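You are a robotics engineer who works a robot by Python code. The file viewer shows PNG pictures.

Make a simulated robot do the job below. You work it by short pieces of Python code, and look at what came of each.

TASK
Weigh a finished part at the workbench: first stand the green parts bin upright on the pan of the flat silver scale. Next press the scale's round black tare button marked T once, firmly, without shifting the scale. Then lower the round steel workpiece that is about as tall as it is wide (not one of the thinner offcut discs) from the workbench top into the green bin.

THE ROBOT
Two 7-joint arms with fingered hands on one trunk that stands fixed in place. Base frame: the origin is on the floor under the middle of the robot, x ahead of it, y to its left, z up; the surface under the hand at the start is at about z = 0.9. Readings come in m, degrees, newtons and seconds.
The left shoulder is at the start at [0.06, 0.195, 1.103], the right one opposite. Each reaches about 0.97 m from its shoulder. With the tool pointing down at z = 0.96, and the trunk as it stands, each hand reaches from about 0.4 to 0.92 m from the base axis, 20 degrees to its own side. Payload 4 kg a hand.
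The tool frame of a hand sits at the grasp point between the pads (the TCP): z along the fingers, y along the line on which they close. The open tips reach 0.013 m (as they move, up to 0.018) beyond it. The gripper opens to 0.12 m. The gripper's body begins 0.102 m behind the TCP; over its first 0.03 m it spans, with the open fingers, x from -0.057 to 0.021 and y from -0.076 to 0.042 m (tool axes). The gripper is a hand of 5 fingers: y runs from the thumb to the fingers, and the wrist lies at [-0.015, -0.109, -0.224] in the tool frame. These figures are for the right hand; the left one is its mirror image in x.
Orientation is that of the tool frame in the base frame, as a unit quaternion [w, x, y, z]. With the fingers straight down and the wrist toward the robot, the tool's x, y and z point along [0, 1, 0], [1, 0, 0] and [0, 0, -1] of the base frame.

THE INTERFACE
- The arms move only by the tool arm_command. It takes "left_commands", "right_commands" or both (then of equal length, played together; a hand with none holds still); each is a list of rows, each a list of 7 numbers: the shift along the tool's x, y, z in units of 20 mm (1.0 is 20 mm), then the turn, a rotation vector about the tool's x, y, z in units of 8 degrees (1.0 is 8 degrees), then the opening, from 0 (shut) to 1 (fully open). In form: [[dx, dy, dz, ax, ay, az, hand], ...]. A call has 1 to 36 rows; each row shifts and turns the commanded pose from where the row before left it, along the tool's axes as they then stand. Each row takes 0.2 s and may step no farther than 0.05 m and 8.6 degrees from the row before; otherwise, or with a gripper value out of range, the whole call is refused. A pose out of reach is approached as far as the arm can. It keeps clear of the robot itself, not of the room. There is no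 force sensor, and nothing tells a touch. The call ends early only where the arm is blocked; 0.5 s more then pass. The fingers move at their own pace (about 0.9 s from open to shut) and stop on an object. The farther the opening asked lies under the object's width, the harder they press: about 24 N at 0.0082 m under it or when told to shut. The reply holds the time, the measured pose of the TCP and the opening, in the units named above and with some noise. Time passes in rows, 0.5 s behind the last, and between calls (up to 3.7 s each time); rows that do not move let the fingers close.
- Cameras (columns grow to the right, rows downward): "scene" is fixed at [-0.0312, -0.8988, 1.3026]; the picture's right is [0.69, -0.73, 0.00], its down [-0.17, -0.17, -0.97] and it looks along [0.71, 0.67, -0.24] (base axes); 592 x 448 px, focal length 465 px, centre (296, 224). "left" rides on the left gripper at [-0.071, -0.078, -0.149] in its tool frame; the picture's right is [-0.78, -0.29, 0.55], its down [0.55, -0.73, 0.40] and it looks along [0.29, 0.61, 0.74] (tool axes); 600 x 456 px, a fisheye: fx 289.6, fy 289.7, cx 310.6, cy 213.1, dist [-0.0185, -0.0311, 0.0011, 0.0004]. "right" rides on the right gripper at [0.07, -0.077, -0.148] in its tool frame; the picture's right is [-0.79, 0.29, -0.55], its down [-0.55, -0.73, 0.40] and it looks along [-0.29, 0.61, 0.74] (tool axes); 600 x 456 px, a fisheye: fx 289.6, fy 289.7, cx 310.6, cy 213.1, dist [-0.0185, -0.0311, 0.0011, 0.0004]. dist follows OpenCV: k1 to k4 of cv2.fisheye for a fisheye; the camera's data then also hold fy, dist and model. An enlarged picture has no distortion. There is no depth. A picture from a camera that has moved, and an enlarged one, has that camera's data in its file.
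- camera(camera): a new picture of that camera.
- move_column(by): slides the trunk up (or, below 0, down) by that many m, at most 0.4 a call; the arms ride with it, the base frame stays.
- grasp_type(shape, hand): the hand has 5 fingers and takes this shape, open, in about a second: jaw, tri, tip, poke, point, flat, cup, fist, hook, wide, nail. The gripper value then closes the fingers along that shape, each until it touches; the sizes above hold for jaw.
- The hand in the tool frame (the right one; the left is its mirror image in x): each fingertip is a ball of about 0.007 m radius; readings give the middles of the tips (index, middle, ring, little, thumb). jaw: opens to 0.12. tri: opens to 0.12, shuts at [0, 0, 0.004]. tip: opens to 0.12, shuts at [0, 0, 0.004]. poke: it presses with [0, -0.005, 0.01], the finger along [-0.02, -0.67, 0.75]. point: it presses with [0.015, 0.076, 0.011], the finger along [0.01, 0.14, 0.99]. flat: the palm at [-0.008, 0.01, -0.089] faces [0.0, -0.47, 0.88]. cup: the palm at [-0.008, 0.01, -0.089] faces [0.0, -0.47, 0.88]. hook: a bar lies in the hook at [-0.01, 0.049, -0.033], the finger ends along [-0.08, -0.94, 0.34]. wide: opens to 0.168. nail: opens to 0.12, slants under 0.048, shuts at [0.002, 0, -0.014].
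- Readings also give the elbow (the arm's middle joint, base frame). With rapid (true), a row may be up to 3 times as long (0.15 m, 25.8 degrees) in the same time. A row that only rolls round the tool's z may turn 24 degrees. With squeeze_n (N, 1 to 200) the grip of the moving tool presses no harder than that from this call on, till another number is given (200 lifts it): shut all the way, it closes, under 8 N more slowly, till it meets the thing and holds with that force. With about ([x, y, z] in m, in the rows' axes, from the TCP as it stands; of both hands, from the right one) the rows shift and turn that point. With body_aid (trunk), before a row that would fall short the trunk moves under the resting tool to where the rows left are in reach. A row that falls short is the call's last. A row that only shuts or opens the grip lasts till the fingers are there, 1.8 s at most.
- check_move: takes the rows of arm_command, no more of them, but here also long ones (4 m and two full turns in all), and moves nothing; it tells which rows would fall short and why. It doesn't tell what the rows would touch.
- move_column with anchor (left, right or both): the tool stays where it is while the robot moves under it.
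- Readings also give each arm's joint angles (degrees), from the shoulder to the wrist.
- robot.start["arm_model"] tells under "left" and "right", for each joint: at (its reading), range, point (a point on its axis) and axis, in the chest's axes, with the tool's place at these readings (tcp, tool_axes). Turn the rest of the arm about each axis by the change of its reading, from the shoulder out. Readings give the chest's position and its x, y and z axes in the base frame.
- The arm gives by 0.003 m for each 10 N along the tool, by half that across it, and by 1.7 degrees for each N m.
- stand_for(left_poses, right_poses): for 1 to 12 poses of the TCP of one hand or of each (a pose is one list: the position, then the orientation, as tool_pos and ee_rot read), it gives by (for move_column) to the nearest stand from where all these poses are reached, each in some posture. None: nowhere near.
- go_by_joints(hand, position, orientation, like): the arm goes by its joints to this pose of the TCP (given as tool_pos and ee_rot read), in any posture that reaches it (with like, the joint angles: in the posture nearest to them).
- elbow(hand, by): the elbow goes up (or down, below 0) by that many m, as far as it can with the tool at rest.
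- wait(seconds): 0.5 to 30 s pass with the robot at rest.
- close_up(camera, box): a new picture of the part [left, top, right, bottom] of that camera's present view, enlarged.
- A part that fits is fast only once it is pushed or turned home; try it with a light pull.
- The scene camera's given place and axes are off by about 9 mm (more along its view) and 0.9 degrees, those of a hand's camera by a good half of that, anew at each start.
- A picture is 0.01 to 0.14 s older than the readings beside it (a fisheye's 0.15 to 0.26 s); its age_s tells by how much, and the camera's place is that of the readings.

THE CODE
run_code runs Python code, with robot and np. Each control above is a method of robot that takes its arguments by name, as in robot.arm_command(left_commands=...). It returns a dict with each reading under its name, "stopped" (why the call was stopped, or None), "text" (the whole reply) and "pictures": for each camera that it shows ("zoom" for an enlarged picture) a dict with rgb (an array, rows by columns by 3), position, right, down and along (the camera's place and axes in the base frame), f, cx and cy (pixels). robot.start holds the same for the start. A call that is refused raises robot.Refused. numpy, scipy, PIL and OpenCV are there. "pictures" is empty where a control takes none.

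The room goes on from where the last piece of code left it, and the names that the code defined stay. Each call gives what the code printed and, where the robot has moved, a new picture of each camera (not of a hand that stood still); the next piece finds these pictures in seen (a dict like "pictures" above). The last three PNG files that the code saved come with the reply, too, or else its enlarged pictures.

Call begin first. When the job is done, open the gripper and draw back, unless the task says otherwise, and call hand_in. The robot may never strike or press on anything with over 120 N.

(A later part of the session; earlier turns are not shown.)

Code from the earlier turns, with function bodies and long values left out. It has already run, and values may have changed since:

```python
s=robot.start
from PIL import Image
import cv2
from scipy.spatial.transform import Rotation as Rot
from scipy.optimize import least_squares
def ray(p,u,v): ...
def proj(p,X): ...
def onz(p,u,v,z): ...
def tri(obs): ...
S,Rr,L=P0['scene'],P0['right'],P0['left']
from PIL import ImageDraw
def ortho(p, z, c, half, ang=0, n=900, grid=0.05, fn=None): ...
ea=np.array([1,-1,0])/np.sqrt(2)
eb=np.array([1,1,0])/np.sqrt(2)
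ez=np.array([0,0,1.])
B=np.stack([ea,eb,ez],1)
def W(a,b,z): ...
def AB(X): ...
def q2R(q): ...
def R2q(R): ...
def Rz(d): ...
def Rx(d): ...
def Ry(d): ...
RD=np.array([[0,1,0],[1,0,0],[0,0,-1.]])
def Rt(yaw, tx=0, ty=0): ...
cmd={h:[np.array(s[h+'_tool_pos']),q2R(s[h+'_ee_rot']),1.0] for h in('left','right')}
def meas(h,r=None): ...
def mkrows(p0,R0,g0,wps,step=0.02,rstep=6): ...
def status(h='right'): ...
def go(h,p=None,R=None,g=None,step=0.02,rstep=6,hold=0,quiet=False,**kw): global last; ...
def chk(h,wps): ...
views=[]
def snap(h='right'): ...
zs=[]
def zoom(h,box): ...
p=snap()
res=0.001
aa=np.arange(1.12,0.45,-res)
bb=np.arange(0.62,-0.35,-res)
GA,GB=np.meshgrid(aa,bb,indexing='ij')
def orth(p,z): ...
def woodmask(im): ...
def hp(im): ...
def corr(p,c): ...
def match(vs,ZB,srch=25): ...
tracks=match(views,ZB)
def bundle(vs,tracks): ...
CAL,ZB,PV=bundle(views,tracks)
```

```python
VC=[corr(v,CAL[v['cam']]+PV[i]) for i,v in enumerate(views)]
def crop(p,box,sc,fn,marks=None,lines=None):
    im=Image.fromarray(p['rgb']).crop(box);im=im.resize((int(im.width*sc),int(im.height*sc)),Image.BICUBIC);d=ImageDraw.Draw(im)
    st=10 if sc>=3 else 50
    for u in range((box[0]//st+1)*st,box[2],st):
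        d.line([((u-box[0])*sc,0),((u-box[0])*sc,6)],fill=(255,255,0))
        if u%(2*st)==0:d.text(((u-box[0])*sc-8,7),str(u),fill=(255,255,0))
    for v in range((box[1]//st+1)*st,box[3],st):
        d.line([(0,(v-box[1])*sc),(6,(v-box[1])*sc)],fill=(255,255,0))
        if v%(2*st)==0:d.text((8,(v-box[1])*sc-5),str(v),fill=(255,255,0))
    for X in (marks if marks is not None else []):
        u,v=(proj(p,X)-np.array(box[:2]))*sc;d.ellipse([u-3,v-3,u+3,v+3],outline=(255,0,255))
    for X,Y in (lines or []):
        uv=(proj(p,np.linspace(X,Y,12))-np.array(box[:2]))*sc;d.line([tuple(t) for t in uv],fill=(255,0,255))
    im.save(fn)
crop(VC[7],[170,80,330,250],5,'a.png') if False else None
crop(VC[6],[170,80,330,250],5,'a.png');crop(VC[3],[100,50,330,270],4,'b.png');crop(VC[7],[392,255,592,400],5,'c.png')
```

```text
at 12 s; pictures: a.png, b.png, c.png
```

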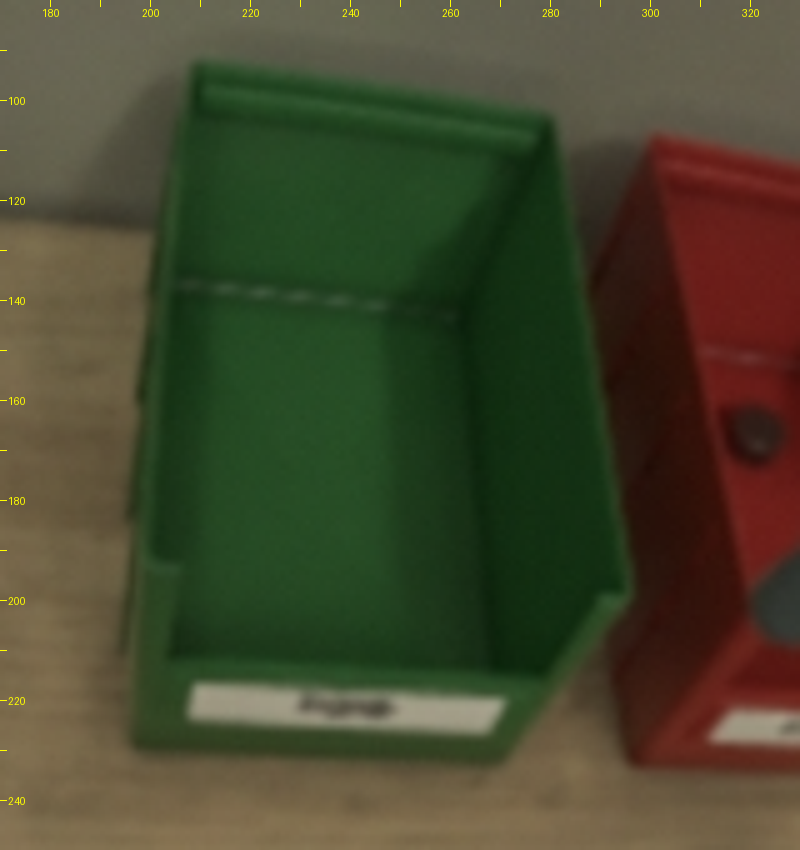

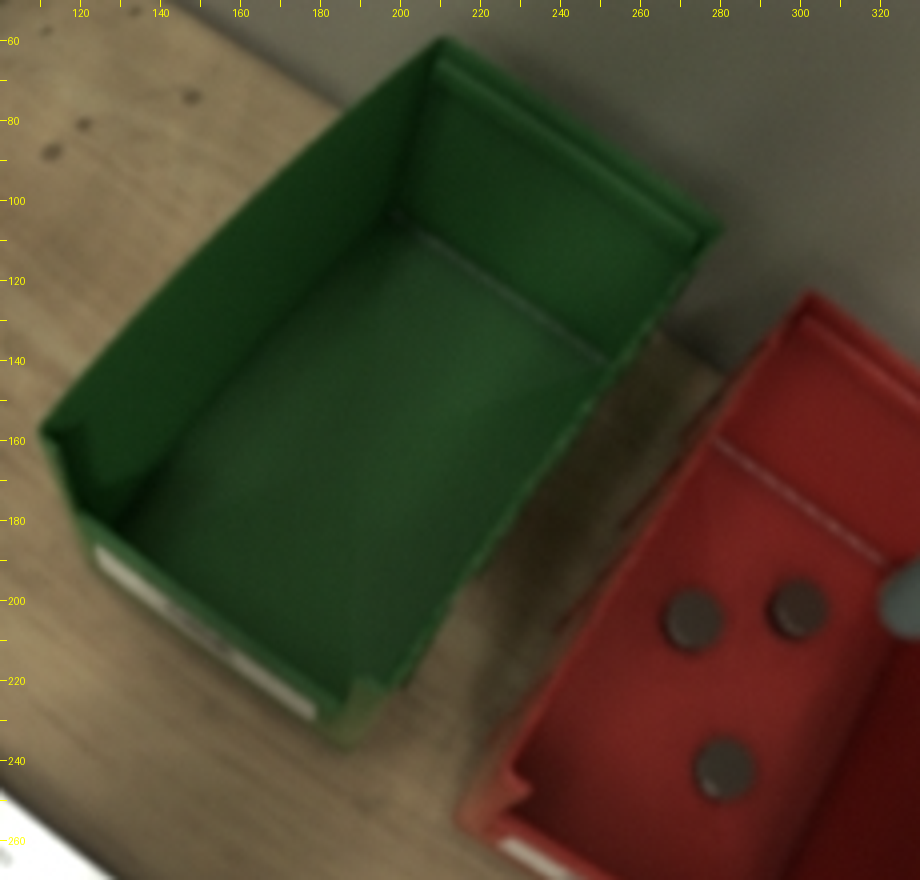

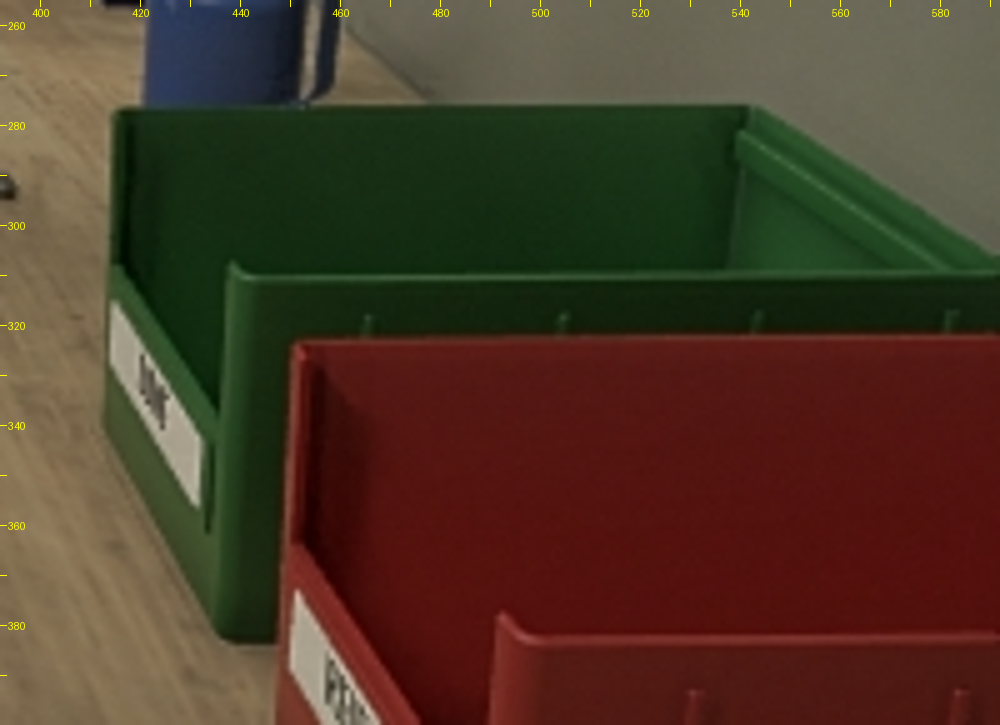

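```python
def T(name,obs):
    X,e=tri([(VC[i] if isinstance(i,int) else i,u,v) for i,u,v in obs]);print(name,AB(X),np.round(e*1000,1));return X
T('G top back left',[(6,208.5,92),(3,210.5,58.5),(7,543,276)])
T('G top back right',[(6,280.8,103),(3,281,106.5)])
T('G top front left',[(6,199.3,192.5),(3,109.5,157.5),(7,414.3,277)])
T('G top front right',[(6,296.5,199.5),(3,195,226),(7,439,310.5)])
print('G bottom FL',AB(onz(VC[6],196,230,ZB)),AB(onz(VC[7],412.6,341,ZB)))
print('G bottom FR',AB(onz(VC[6],271,233,ZB)),AB(onz(VC[7],435.5,383.5,ZB)),AB(onz(VC[3],186,238,ZB)))
T('R top back left',[(6,300.6,107),(3,302,122)])
print('R bottom FL',AB(onz(VC[6],295.6,233.4,ZB)),AB(onz(VC[3],213,255,ZB)))
T('R top front left',[(3,226,246),(7,450.4,323.5)])
def oab(p,z,a,b,half,fn,n=800,grid=0.02): return ortho(p,z,W(a,b,0),half,-45,n=n,grid=grid,fn=fn)
ims=[oab(VC[i],0.92,0.63,0.08,0.14,None,n=560) for i in (1,4,6,7)]
im=Image.new('RGB',(1120,1120))
for i,t in enumerate(ims): im.paste(t,(560*(i%2),560*(i//2)))
im.save('a.png')
```

```text
G top back left [1.0618 0.1133 1.0219] [0.1 0.1 0.1]
G top back right [ 1.0596 -0.0328  1.0231] [0.3 0.3]
G top front left [0.8319 0.1136 1.0219] [0.5 0.9 1.4]
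G top front right [ 0.8281 -0.0322  1.0233] [2.4 1.3 1.1]
G bottom FL [0.8354 0.111  0.8983] [0.8342 0.1111 0.8983]
G bottom FR [ 0.8347 -0.0289  0.8983] [ 0.8329 -0.0264  0.8983] [ 0.8338 -0.0262  0.8983]
R top back left [ 1.0579 -0.0749  1.0243] [0.6 0.6]
R bottom FL [ 0.8352 -0.0788  0.8983] [ 0.8348 -0.0783  0.8983]
R top front left [ 0.8278 -0.0775  1.0233] [0.6 0.6]
at 12 s; pictures: a.png
```

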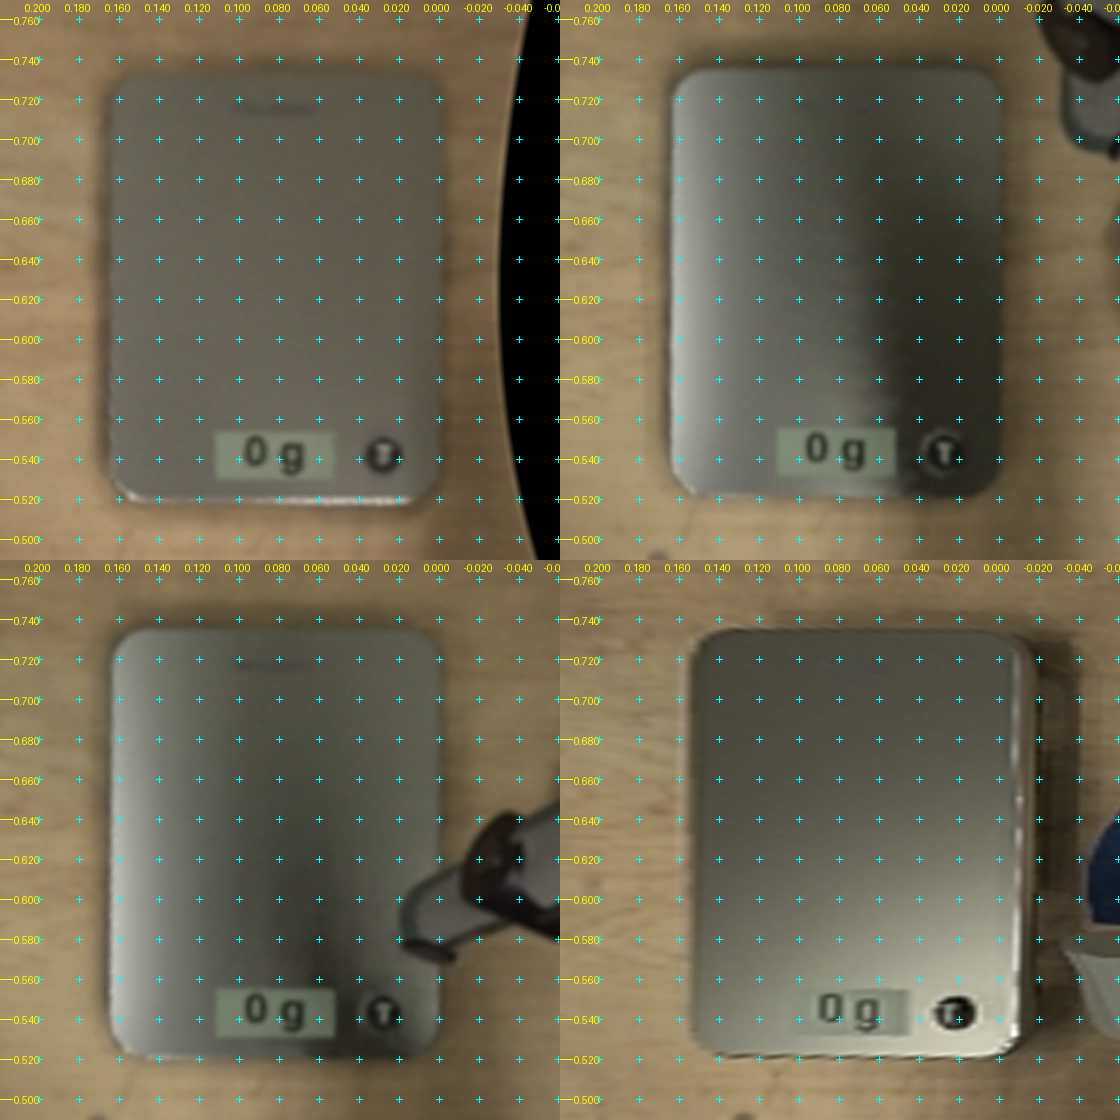

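```python
go('right',W(0.62,0.0,1.16),Rt(0,0,0),step=0.03,hold=1)
last=robot.grasp_type(shape='wide',hand='right');print(last['right_grip_width'],last['right_fingertips'])
z1=zoom('scene',[190,50,400,230]);
for g in (0.93,0.86,0.8):
    go('right',g=g,hold=2,quiet=True);print(g,last['right_grip_width'],last['right_fingertips'])
    if g==0.86: z2=zoom('scene',[190,50,400,230])
go('right',g=1.0,hold=1)
```

```text
right t 13.2 ab [0.6194 0.0014 1.1616] err mm [-0.6  1.4  1.6] rot err [ 0.06 -0.15  0.03] w 0.1199 J [47.3, -19.9, 33.5, 123.7, -40.2, 39.7, 52.2] elbow [ 0.1754 -0.157   1.4539] stopped None
0.1674 [[0.006, 0.0911, -0.014], [-0.0104, 0.0896, -0.012], [-0.0281, 0.0911, -0.0169], [-0.0452, 0.0861, -0.0297], [0.0006, -0.0899, -0.0153]]
0.93 0.1562 [[0.0063, 0.0854, -0.0075], [-0.0116, 0.0857, -0.0066], [-0.0278, 0.0856, -0.0126], [-0.0448, 0.0856, -0.0309], [-0.0003, -0.0845, -0.01]]
0.86 0.1453 [[0.0059, 0.079, -0.0031], [-0.0105, 0.0794, -0.0026], [-0.0266, 0.08, -0.0078], [-0.0446, 0.0806, -0.0258], [0.0004, -0.0793, -0.0058]]
0.8 0.1366 [[0.0063, 0.074, 0.0005], [-0.0103, 0.0749, -0.0003], [-0.0269, 0.075, -0.0041], [-0.0445, 0.0748, -0.023], [0.0002, -0.0738, -0.0035]]
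right t 18.8 ab [0.6196 0.0016 1.1618] err mm [-0.4  1.6  1.8] rot err [ 0.02 -0.26  0.03] w 0.1667 J [47.3, -19.8, 33.6, 123.6, -40.2, 39.8, 52.3] elbow [ 0.1754 -0.157   1.4539] stopped None
at 19 s; pictures: scene, right, 033_zoom.png, 036_zoom.png
```

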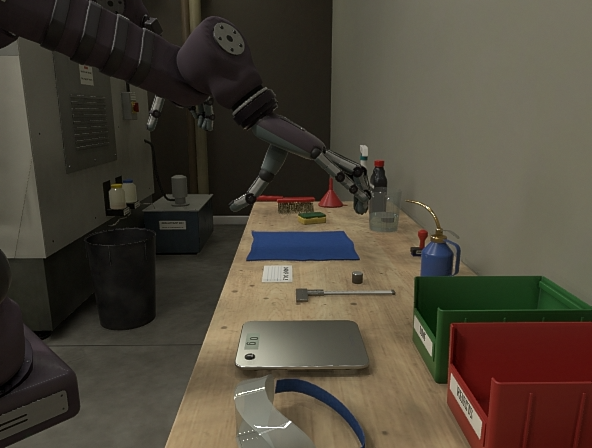

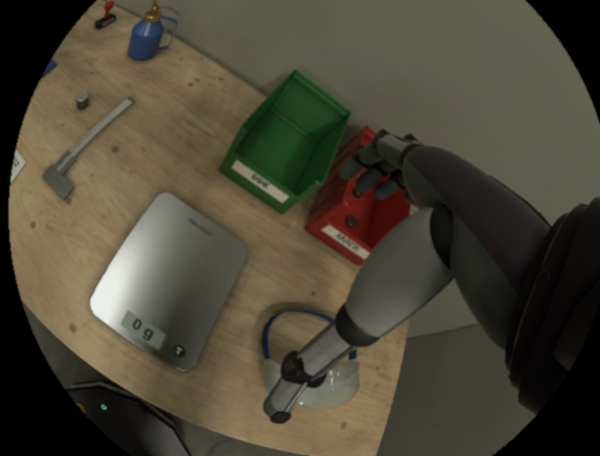

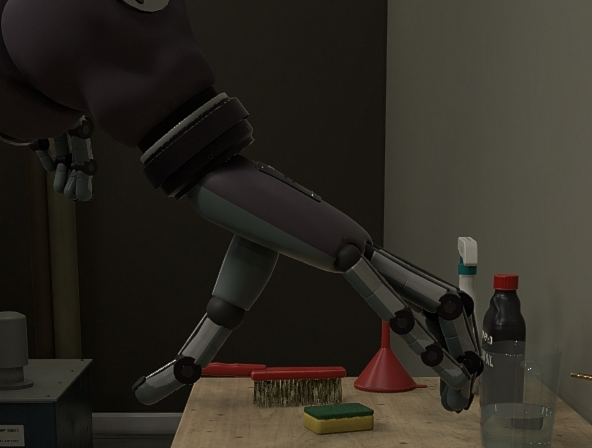

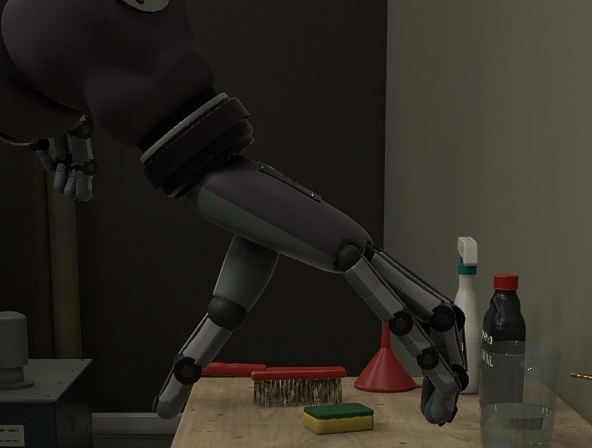

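```python
last=robot.grasp_type(shape='jaw',hand='right');print(last['right_grip_width'],last['right_fingertips'])
z1=zoom('scene',[210,90,390,226]);
for g in (0.3,0.03):
    go('right',g=g,hold=3,quiet=True);print(g,last['right_grip_width'],last['right_fingertips'])
    z2=zoom('scene',[210,90,390,226])
```

```text
0.1199 [[0.0067, 0.0686, 0.0039], [-0.0105, 0.0687, 0.0043], [-0.0271, 0.0707, -0.0006], [-0.0434, 0.0716, -0.0183], [0.0, -0.0674, 0.001]]
0.3 0.0355 [[0.006, 0.0241, 0.0044], [-0.0117, 0.0251, 0.0032], [-0.0263, 0.026, 0.0004], [-0.042, 0.0295, -0.0154], [-0.0002, -0.0258, 0.0042]]
0.03 0.0021 [[0.0059, 0.009, 0.0045], [-0.0114, 0.0083, 0.0045], [-0.0265, 0.0091, 0.0], [-0.0421, 0.0119, -0.0147], [0.0003, -0.0085, 0.0041]]
at 24 s; pictures: scene, right, 041_zoom.png, 043_zoom.png, 045_zoom.png
```

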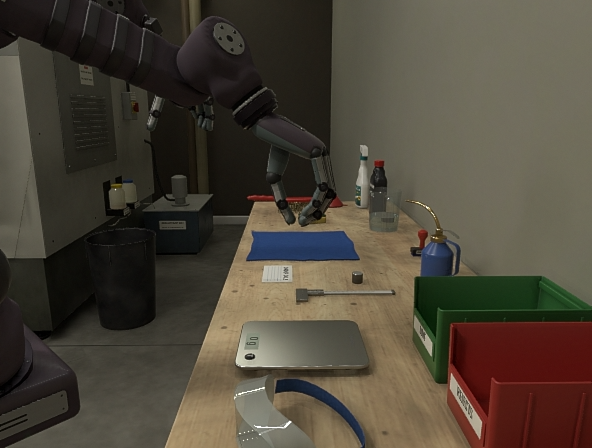

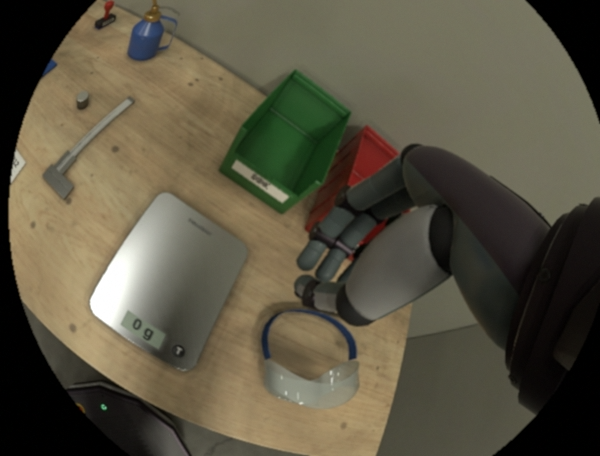

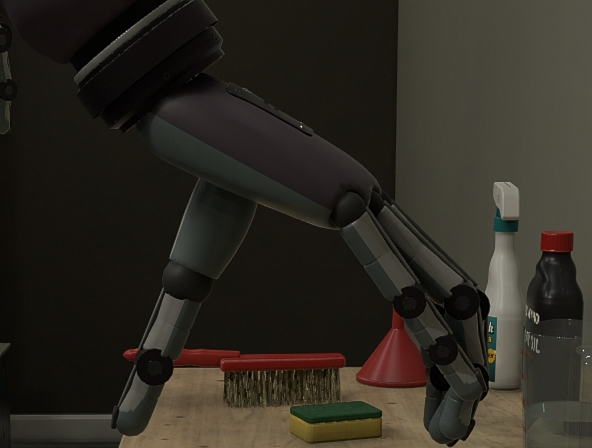

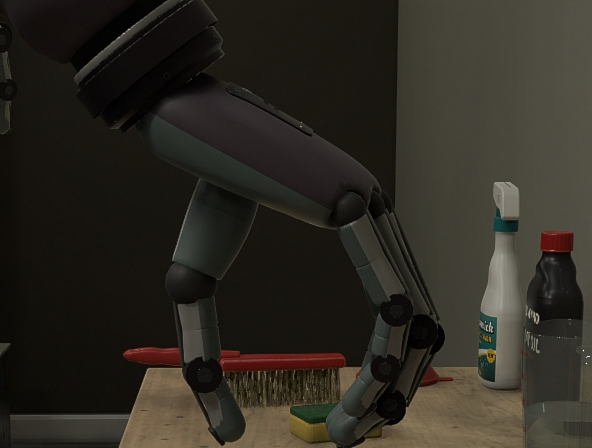

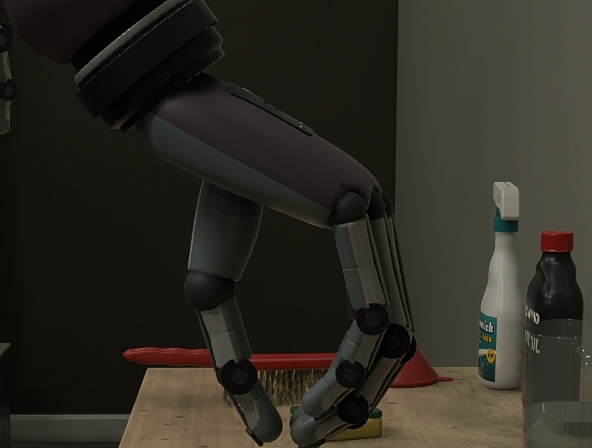

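```python
def Rp(yaw,t,r): return B@Rz(yaw)@RD@Ry(-t)@Rx(r)
for t in (15,20,25,30,35):
    r=robot.stand_for(right_poses=[list(map(float,W(0.95,0.111,0.965)))+R2q(Rp(90,t,10)),list(map(float,W(0.93,0.111,1.06)))+R2q(Rp(90,t,10))]);print(t,r['text'])
chk('right',[(W(0.62,0.0,1.16),Rt(90))])
go('right',W(0.62,0.0,1.16),Rt(45),rstep=8);go('right',W(0.62,0.0,1.16),Rt(90),rstep=8,hold=1)
z2=zoom('scene',[190,50,400,230])
```

```text
15 by: None
20 by: None
25 by: None
30 by: 0.0
35 by: 0.0
11 every row is in reach
right fingertips at the last pose, as now bent (base frame): [[0.441, -0.427, 1.156], [0.453, -0.439, 1.156], [0.464, -0.45, 1.161], [0.477, -0.458, 1.176], [0.432, -0.444, 1.157]]
right t 25.6 ab [0.6198 0.0014 1.1615] err mm [-0.2  1.4  1.5] rot err [0.34 0.   0.16] w 0.0024 J [18.9, -15.6, 2.2, 112.4, -6.6, 42.1, -20.1] elbow [ 0.2136 -0.2032  1.4365] stopped None
right t 27.5 ab [0.6201 0.0006 1.1619] err mm [0.1 0.6 1.9] rot err [-0.02 -0.26 -0.03] w 0.0024 J [7.8, -3.7, -15.9, 92.4, 16.6, 71.1, -76.2] elbow [ 0.2821 -0.181   1.4289] stopped None
at 28 s; pictures: scene, right, 055_zoom.png
```

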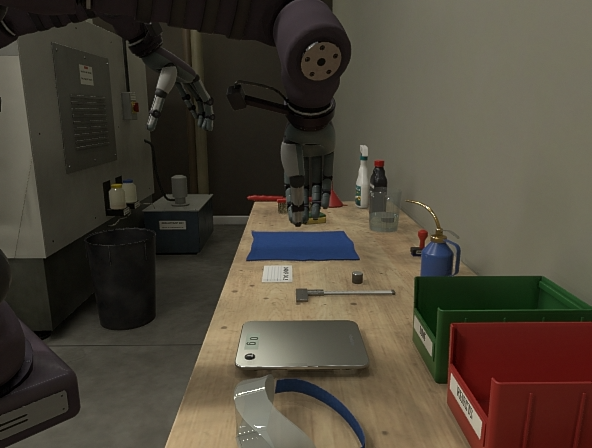

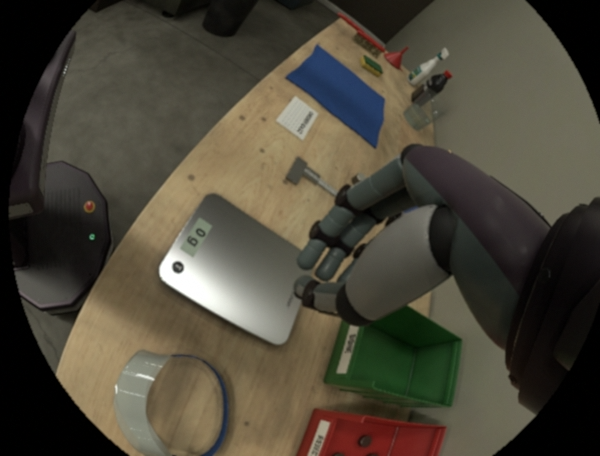

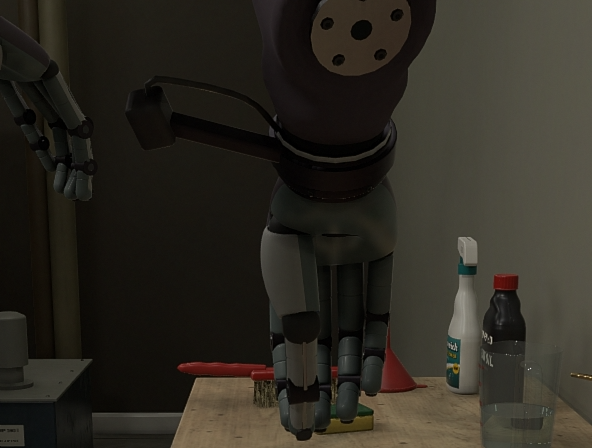

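```python
print(AB(cmd['left'][0]))
chk('left',[(W(0.42,0.30,1.22),Rt(-20,10,0))])
RG=Rp(90,30,14)
chk('right',[(W(0.80,0.111,1.12),RG),(W(0.93,0.111,1.07),RG),(W(0.95,0.111,1.03),RG),(W(0.95,0.111,0.97),RG),(W(0.94,0.111,1.02),RG),(W(0.76,0.12,1.03),RG),(W(0.73,0.08,1.03),Rp(0,30,14)),(W(0.73,0.08,0.985),Rp(0,30,14))])
```

```text
[0.3898 0.2952 1.2851]
8 left hand would fall short: row 8 (row 8: joint 7 at its end (1 is at the shoulder); short by 0.008 m and 8.0 degrees; another posture of the arm reaches the last pose; with body_aid the robot looks for a place from which the rows are in reach)
left fingertips at the last pose, as now bent (base frame): [[0.531, -0.144, 1.204], [0.546, -0.137, 1.204], [0.562, -0.132, 1.209], [0.578, -0.129, 1.226], [0.481, -0.023, 1.23]]
29 every row is in reach
right fingertips at the last pose, as now bent (base frame): [[0.58, -0.462, 0.978], [0.57, -0.473, 0.986], [0.562, -0.482, 0.998], [0.563, -0.491, 1.018], [0.566, -0.452, 0.985]]
at 28 s; pictures: scene
```

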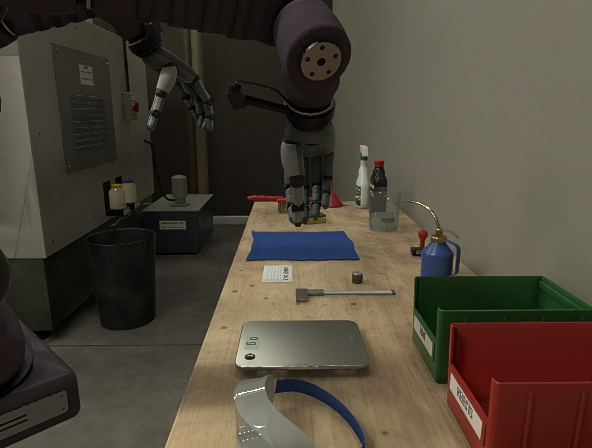

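```python
go('left',W(0.42,0.34,1.22),Rt(-5,10,0),hold=1)
go('right',W(0.80,0.111,1.13),RG,g=0.33)
go('right',W(0.94,0.111,1.065),RG,hold=2)
pr=snap();pl=snap('left');ps=snap('scene')
print(last['right_fingertips'])
def cc(p): return corr(p,CAL[p['cam']])
def binlines(a0=0.830,a1=1.061,b0=-0.0325,b1=0.1135,z=1.023):
    c=[W(a0,b0,z),W(a1,b0,z),W(a1,b1,z),W(a0,b1,z)];return [(c[i],c[(i+1)%4]) for i in range(4)]
def tips(h='right'):
    p,R=meas(h);return p+np.array(last[h+'_fingertips'])@R.T
print(AB(tips()))
crop(cc(pr),[100,100,500,456],2.5,'a.png',marks=tips(),lines=binlines())
zl=zoom('left',[250,0,450,200]);crop(zl,[0,0,600,600],1,'c.png')
crop(cc(pl),[250,0,450,200],4,'b.png',marks=tips(),lines=binlines())
```

```text
left t 30.9 ab [0.4175 0.3405 1.2246] err mm [-2.5  0.5  4.6] rot err [ 0.26 -0.45  1.21] w 0.1196 J [9.8, 62.1, 98.6, 67.2, 97.9, -98.1, -172.3] elbow [0.0713 0.4514 1.2556] stopped None
right t 33.6 ab [0.8007 0.1135 1.1312] err mm [0.7 2.5 1.2] rot err [ 0.3   0.26 -0.05] w 0.0382 J [-0.5, 16.7, -14.0, 83.8, -11.3, 38.9, -63.1] elbow [ 0.3589 -0.0858  1.4078] stopped None
right t 36.0 ab [0.9385 0.1117 1.0667] err mm [-1.5  0.7  1.7] rot err [ 0.3   0.26 -0.05] w 0.0383 J [17.9, 44.1, -2.8, 42.5, -4.8, 50.9, -75.6] elbow [ 0.475  -0.0252  1.2857] stopped None
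[[0.0065, 0.0274, 0.0047], [-0.0107, 0.0274, 0.0053], [-0.0267, 0.0269, 0.0003], [-0.0419, 0.03, -0.0147], [-0.0014, -0.0264, 0.0043]]
[[0.9385 0.1372 1.0539]
 [0.9537 0.137  1.0619]
 [0.9651 0.1376 1.0742]
 [0.9715 0.1442 1.0937]
 [0.9386 0.085  1.0692]]
at 36 s; pictures: scene, right, left, a.png, c.png, b.png
```

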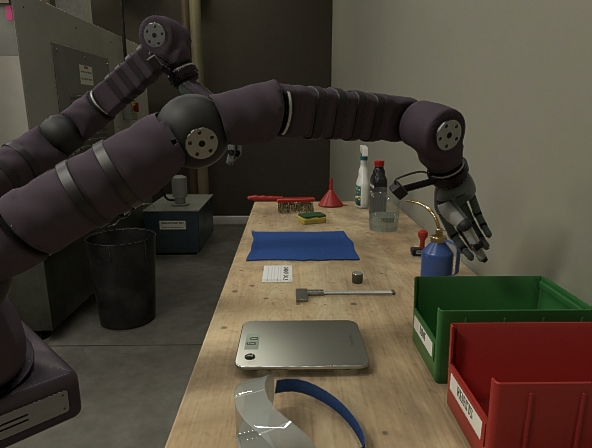

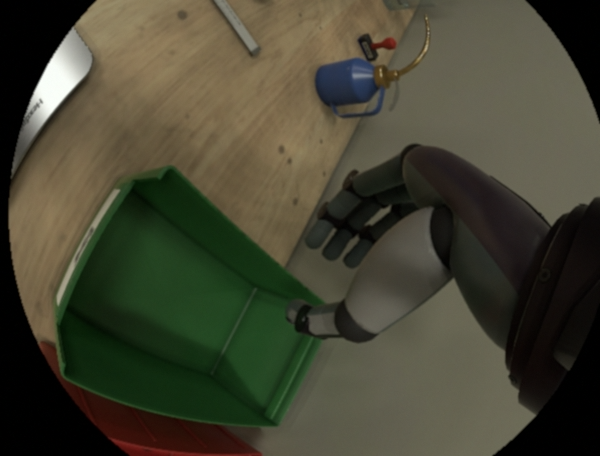

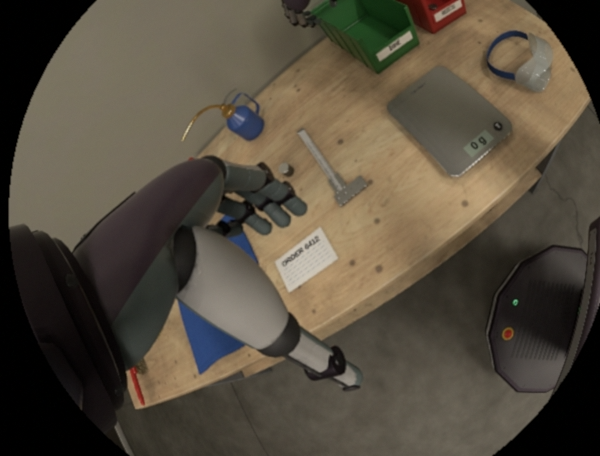

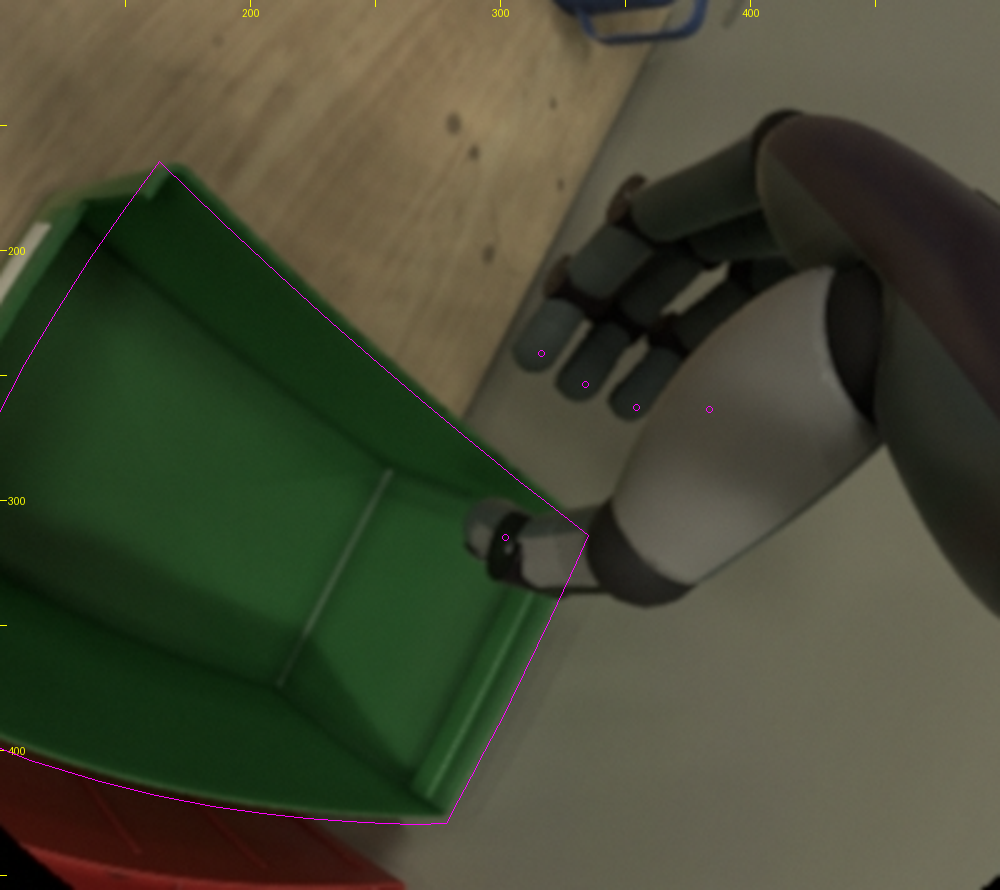

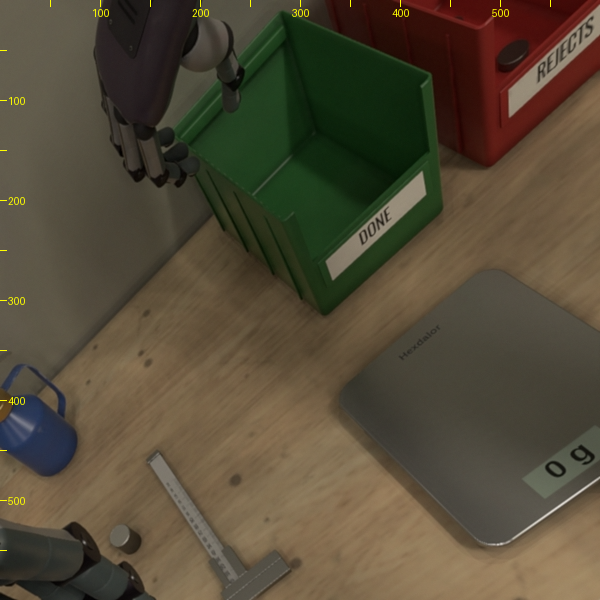

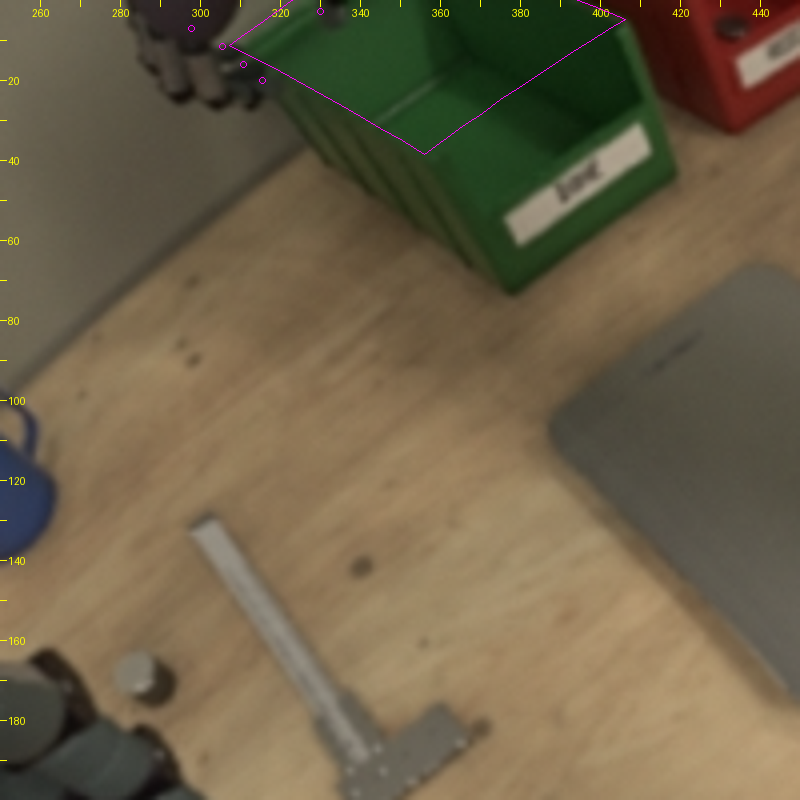

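```python
chk('left',[(W(0.42,0.34,1.24),Rt(0,25,0))])
go('left',W(0.42,0.34,1.24),Rt(0,25,0),hold=2)
def zc(z):
    # corrected enlarged picture: same rigid correction as its camera
    h=z['cam']
    if h=='scene': M=np.stack([S['right'],S['down'],S['along']],1)
    else: M=z['M']
    c=CAL[h];Rw=M@Rot.from_rotvec(c[3:6]).as_matrix()@M.T;q=dict(z)
    q['position']=np.array(z['position'])+M@c[:3]
    for k in('right','down','along'): q[k]=Rw@np.array(z[k])
    return q
MC={}
for h in('left','right'):
    p=s['pictures'][h];MC[h]=q2R(s[h+'_ee_rot']).T@np.stack([p['right'],p['down'],p['along']],1)
def zat(h,X,half):
    # enlarged, corrected picture about the point X
    if h=='scene': p=S
    else: p=robot.camera(camera=h)['pictures'][h];p['cam']=h
    u,v=proj(corr(p,CAL[h]),X);Wd,Ht=(592,448) if h=='scene' else (600,456)
    hv=half*448/592 if h=='scene' else half
    u=np.clip(u,half,Wd-half);v=np.clip(v,hv,Ht-hv)
    z=zoom(h,[u-half,v-hv,u+half,v+hv]);z['M']=np.stack([p['right'],p['down'],p['along']],1);return zc(z)
def show(z,fn,sc=1.5,**kw): crop(z,[0,0,z['rgb'].shape[1],z['rgb'].shape[0]],sc,fn,**kw)
za=zat('left',W(0.94,0.09,1.03),50);zb=zat('scene',W(0.94,0.09,1.05),80)
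show(za,'a.png',marks=tips(),lines=binlines());show(zb,'b.png',marks=tips(),lines=binlines())
```

```text
2 left hand would fall short: row 1, 2 (row 1: joint 7 at its end (1 is at the shoulder); short by 0.006 m and 4.0 degrees; another posture of the arm reaches the last pose; with body_aid the robot looks for a place from which the rows are in reach)
left fingertips at the last pose, as now bent (base frame): [[0.574, -0.099, 1.21], [0.586, -0.087, 1.21], [0.6, -0.077, 1.214], [0.616, -0.072, 1.23], [0.491, -0.012, 1.268]]
left t 37.3 ab [0.4143 0.3405 1.2327] err mm [-5.7  0.5 -7.3] rot err [-0.61 -6.84  1.06] w 0.1196 J [0.5, 69.5, 109.3, 56.3, 81.8, -114.9, -172.0] elbow [0.124  0.4207 1.243 ] stopped None
at 37 s; pictures: scene, left, a.png, b.png
```

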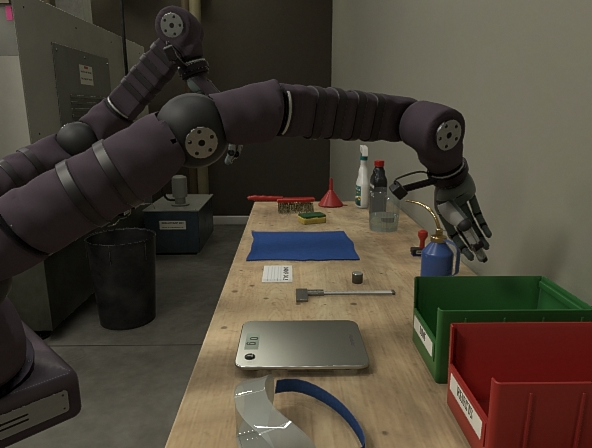

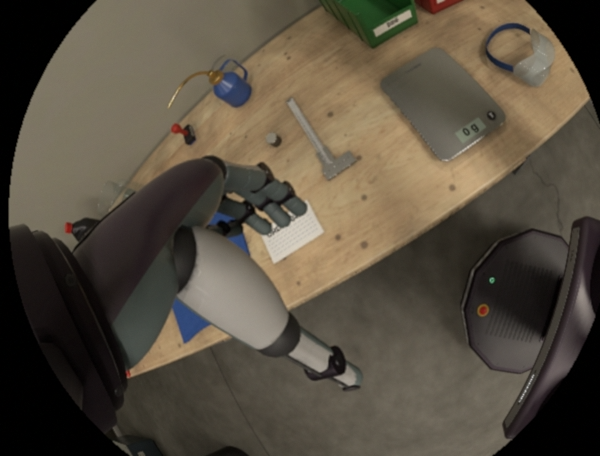

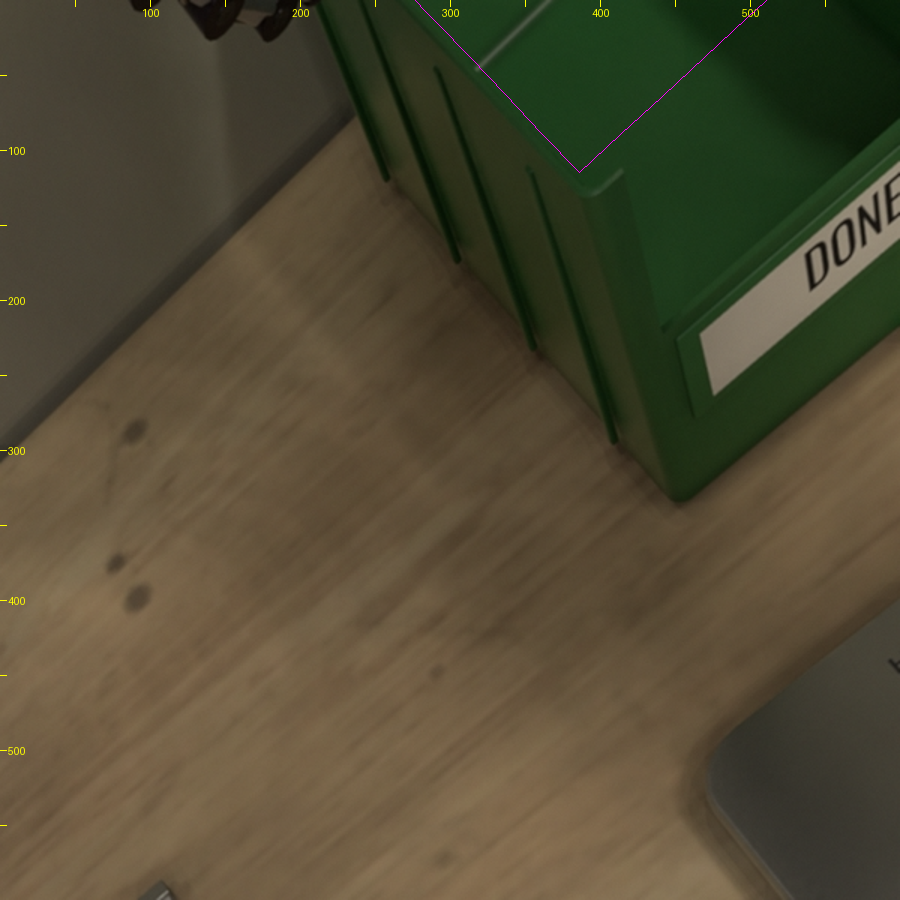

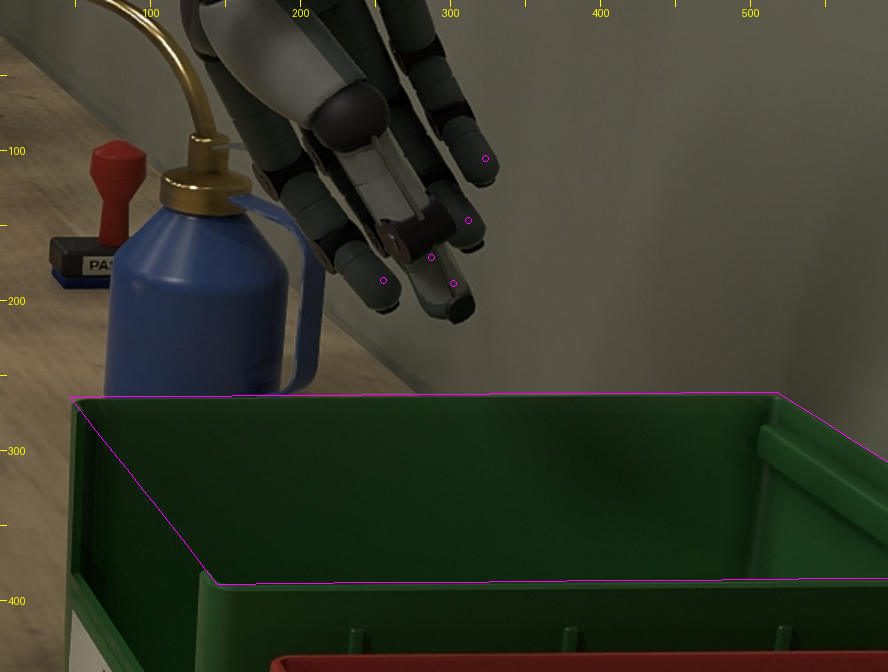

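```python
cmd['left'][:2]=meas('left')
go('left',W(0.42,0.34,1.22),Rt(-5,-10,0),hold=2)
go('right',W(0.948,0.111,1.02),RG,step=0.012,quiet=True)
go('right',W(0.948,0.1105,0.985),RG,step=0.008,hold=2)
za=zat('left',W(0.94,0.09,1.0),50);zb=zat('scene',W(0.94,0.09,1.03),80)
show(za,'a.png',marks=tips(),lines=binlines());show(zb,'b.png',marks=tips(),lines=binlines())
```

```text
left t 38.9 ab [0.423  0.3417 1.2214] err mm [3.  1.7 1.4] rot err [-0.29 -0.13  0.01] w 0.1196 J [21.0, 73.6, 115.6, 86.5, 85.3, -88.8, -166.8] elbow [0.0472 0.4953 1.1816] stopped None
right t 41.5 ab [0.9458 0.1116 0.9865] err mm [-2.2  1.1  1.5] rot err [ 0.3   0.26 -0.05] w 0.0383 J [20.6, 47.9, -2.4, 47.2, -3.4, 42.2, -77.9] elbow [ 0.4873 -0.0238  1.2642] stopped None
at 42 s; pictures: scene, right, left, a.png, b.png
```

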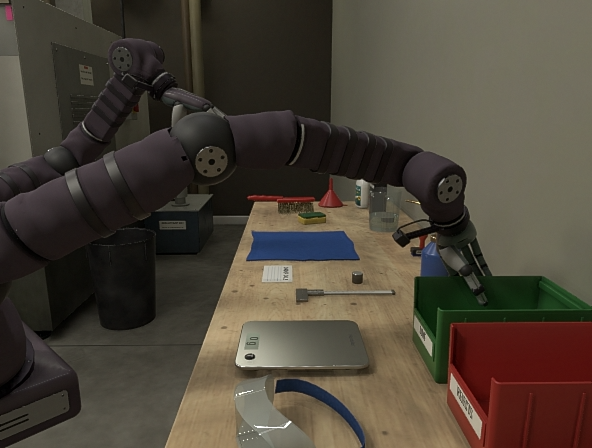

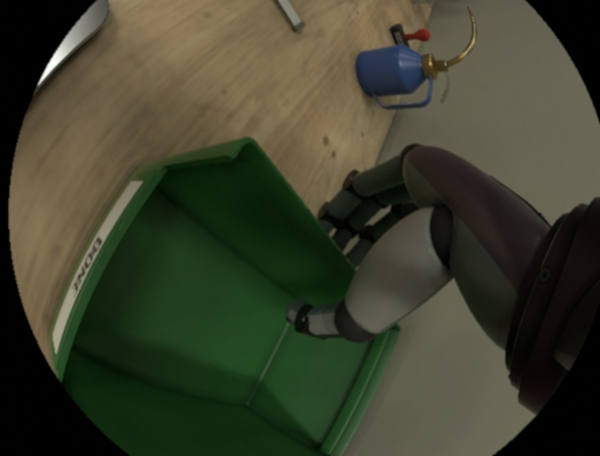

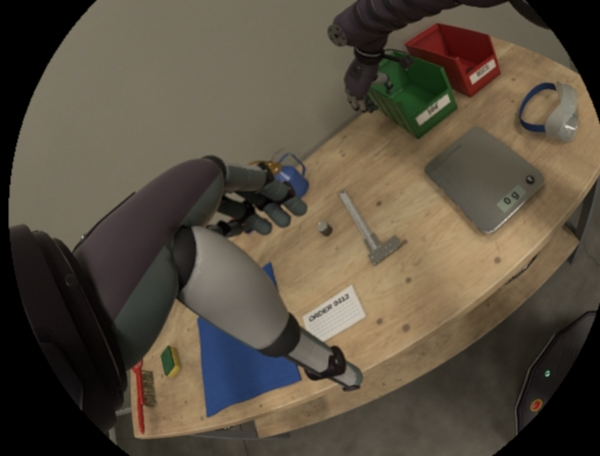

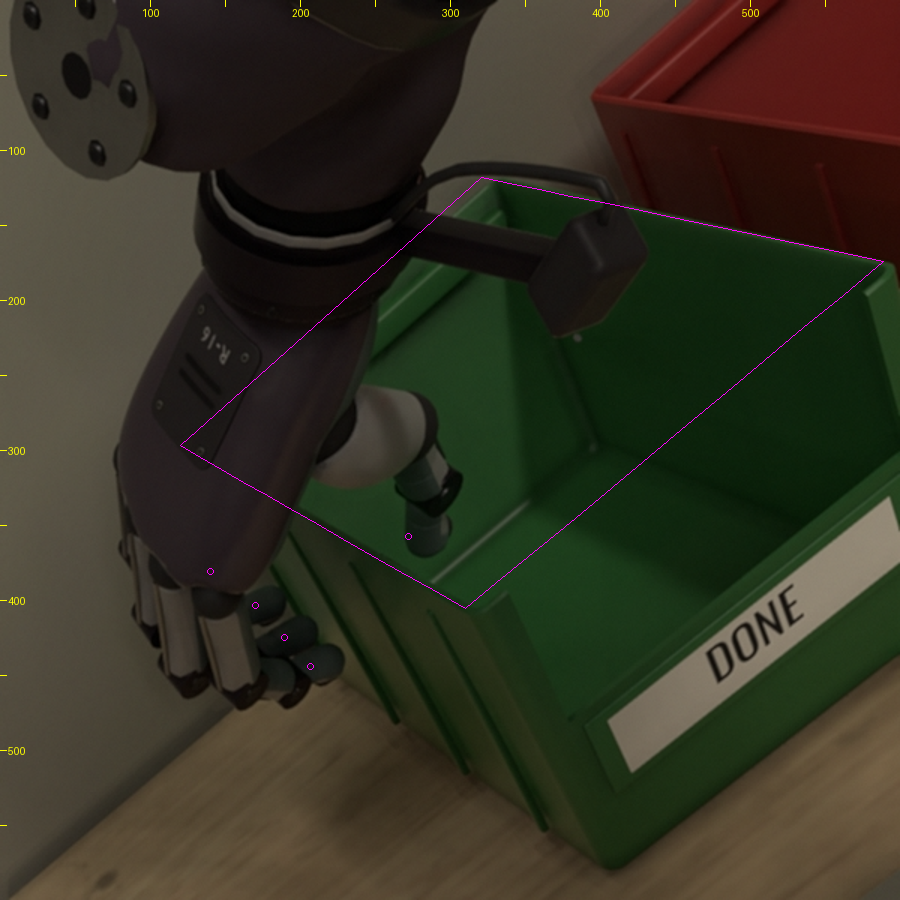

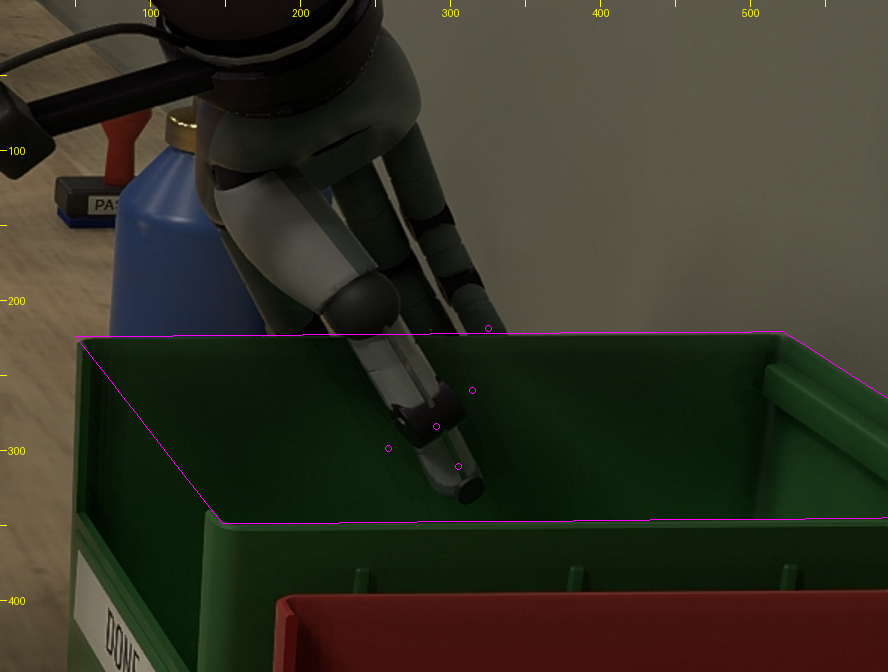

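```python
go('right',W(0.951,0.112,0.970),RG,step=0.005,hold=1)
for g in (0.22,0.12,0.06):
    go('right',g=g,hold=1,quiet=True)
go('right',g=0.0,hold=4)
print(last['right_fingertips']);print(AB(tips()))
za=zat('left',W(0.93,0.06,0.98),50);zb=zat('scene',W(0.94,0.09,1.03),80)
show(za,'a.png',marks=tips(),lines=binlines());show(zb,'b.png',marks=tips(),lines=binlines())
g0pic=snap()
```

```text
right t 42.7 ab [0.9489 0.1142 0.9723] err mm [-2.1  2.2  2.3] rot err [ 0.3   0.26 -0.05] w 0.0383 J [21.1, 49.2, -2.2, 47.0, -3.3, 40.9, -78.2] elbow [ 0.4901 -0.0228  1.2525] stopped None
right t 48.1 ab [0.9483 0.1142 0.9716] err mm [-2.7  2.2  1.6] rot err [0.3  0.19 0.12] w 0.0026 J [21.3, 49.3, -2.0, 46.9, -3.2, 41.1, -78.5] elbow [ 0.4914 -0.0226  1.2569] stopped None
[[0.006, 0.0081, 0.0037], [-0.0108, 0.0086, 0.0042], [-0.027, 0.0075, -0.0002], [-0.0419, 0.0065, -0.0148], [-0.0005, -0.0053, 0.0033]]
[[0.9458 0.1212 0.9638]
 [0.9607 0.1216 0.9717]
 [0.9725 0.1215 0.9837]
 [0.9783 0.124  1.0036]
 [0.9497 0.1083 0.9702]]
at 48 s; pictures: scene, right, a.png, b.png
```

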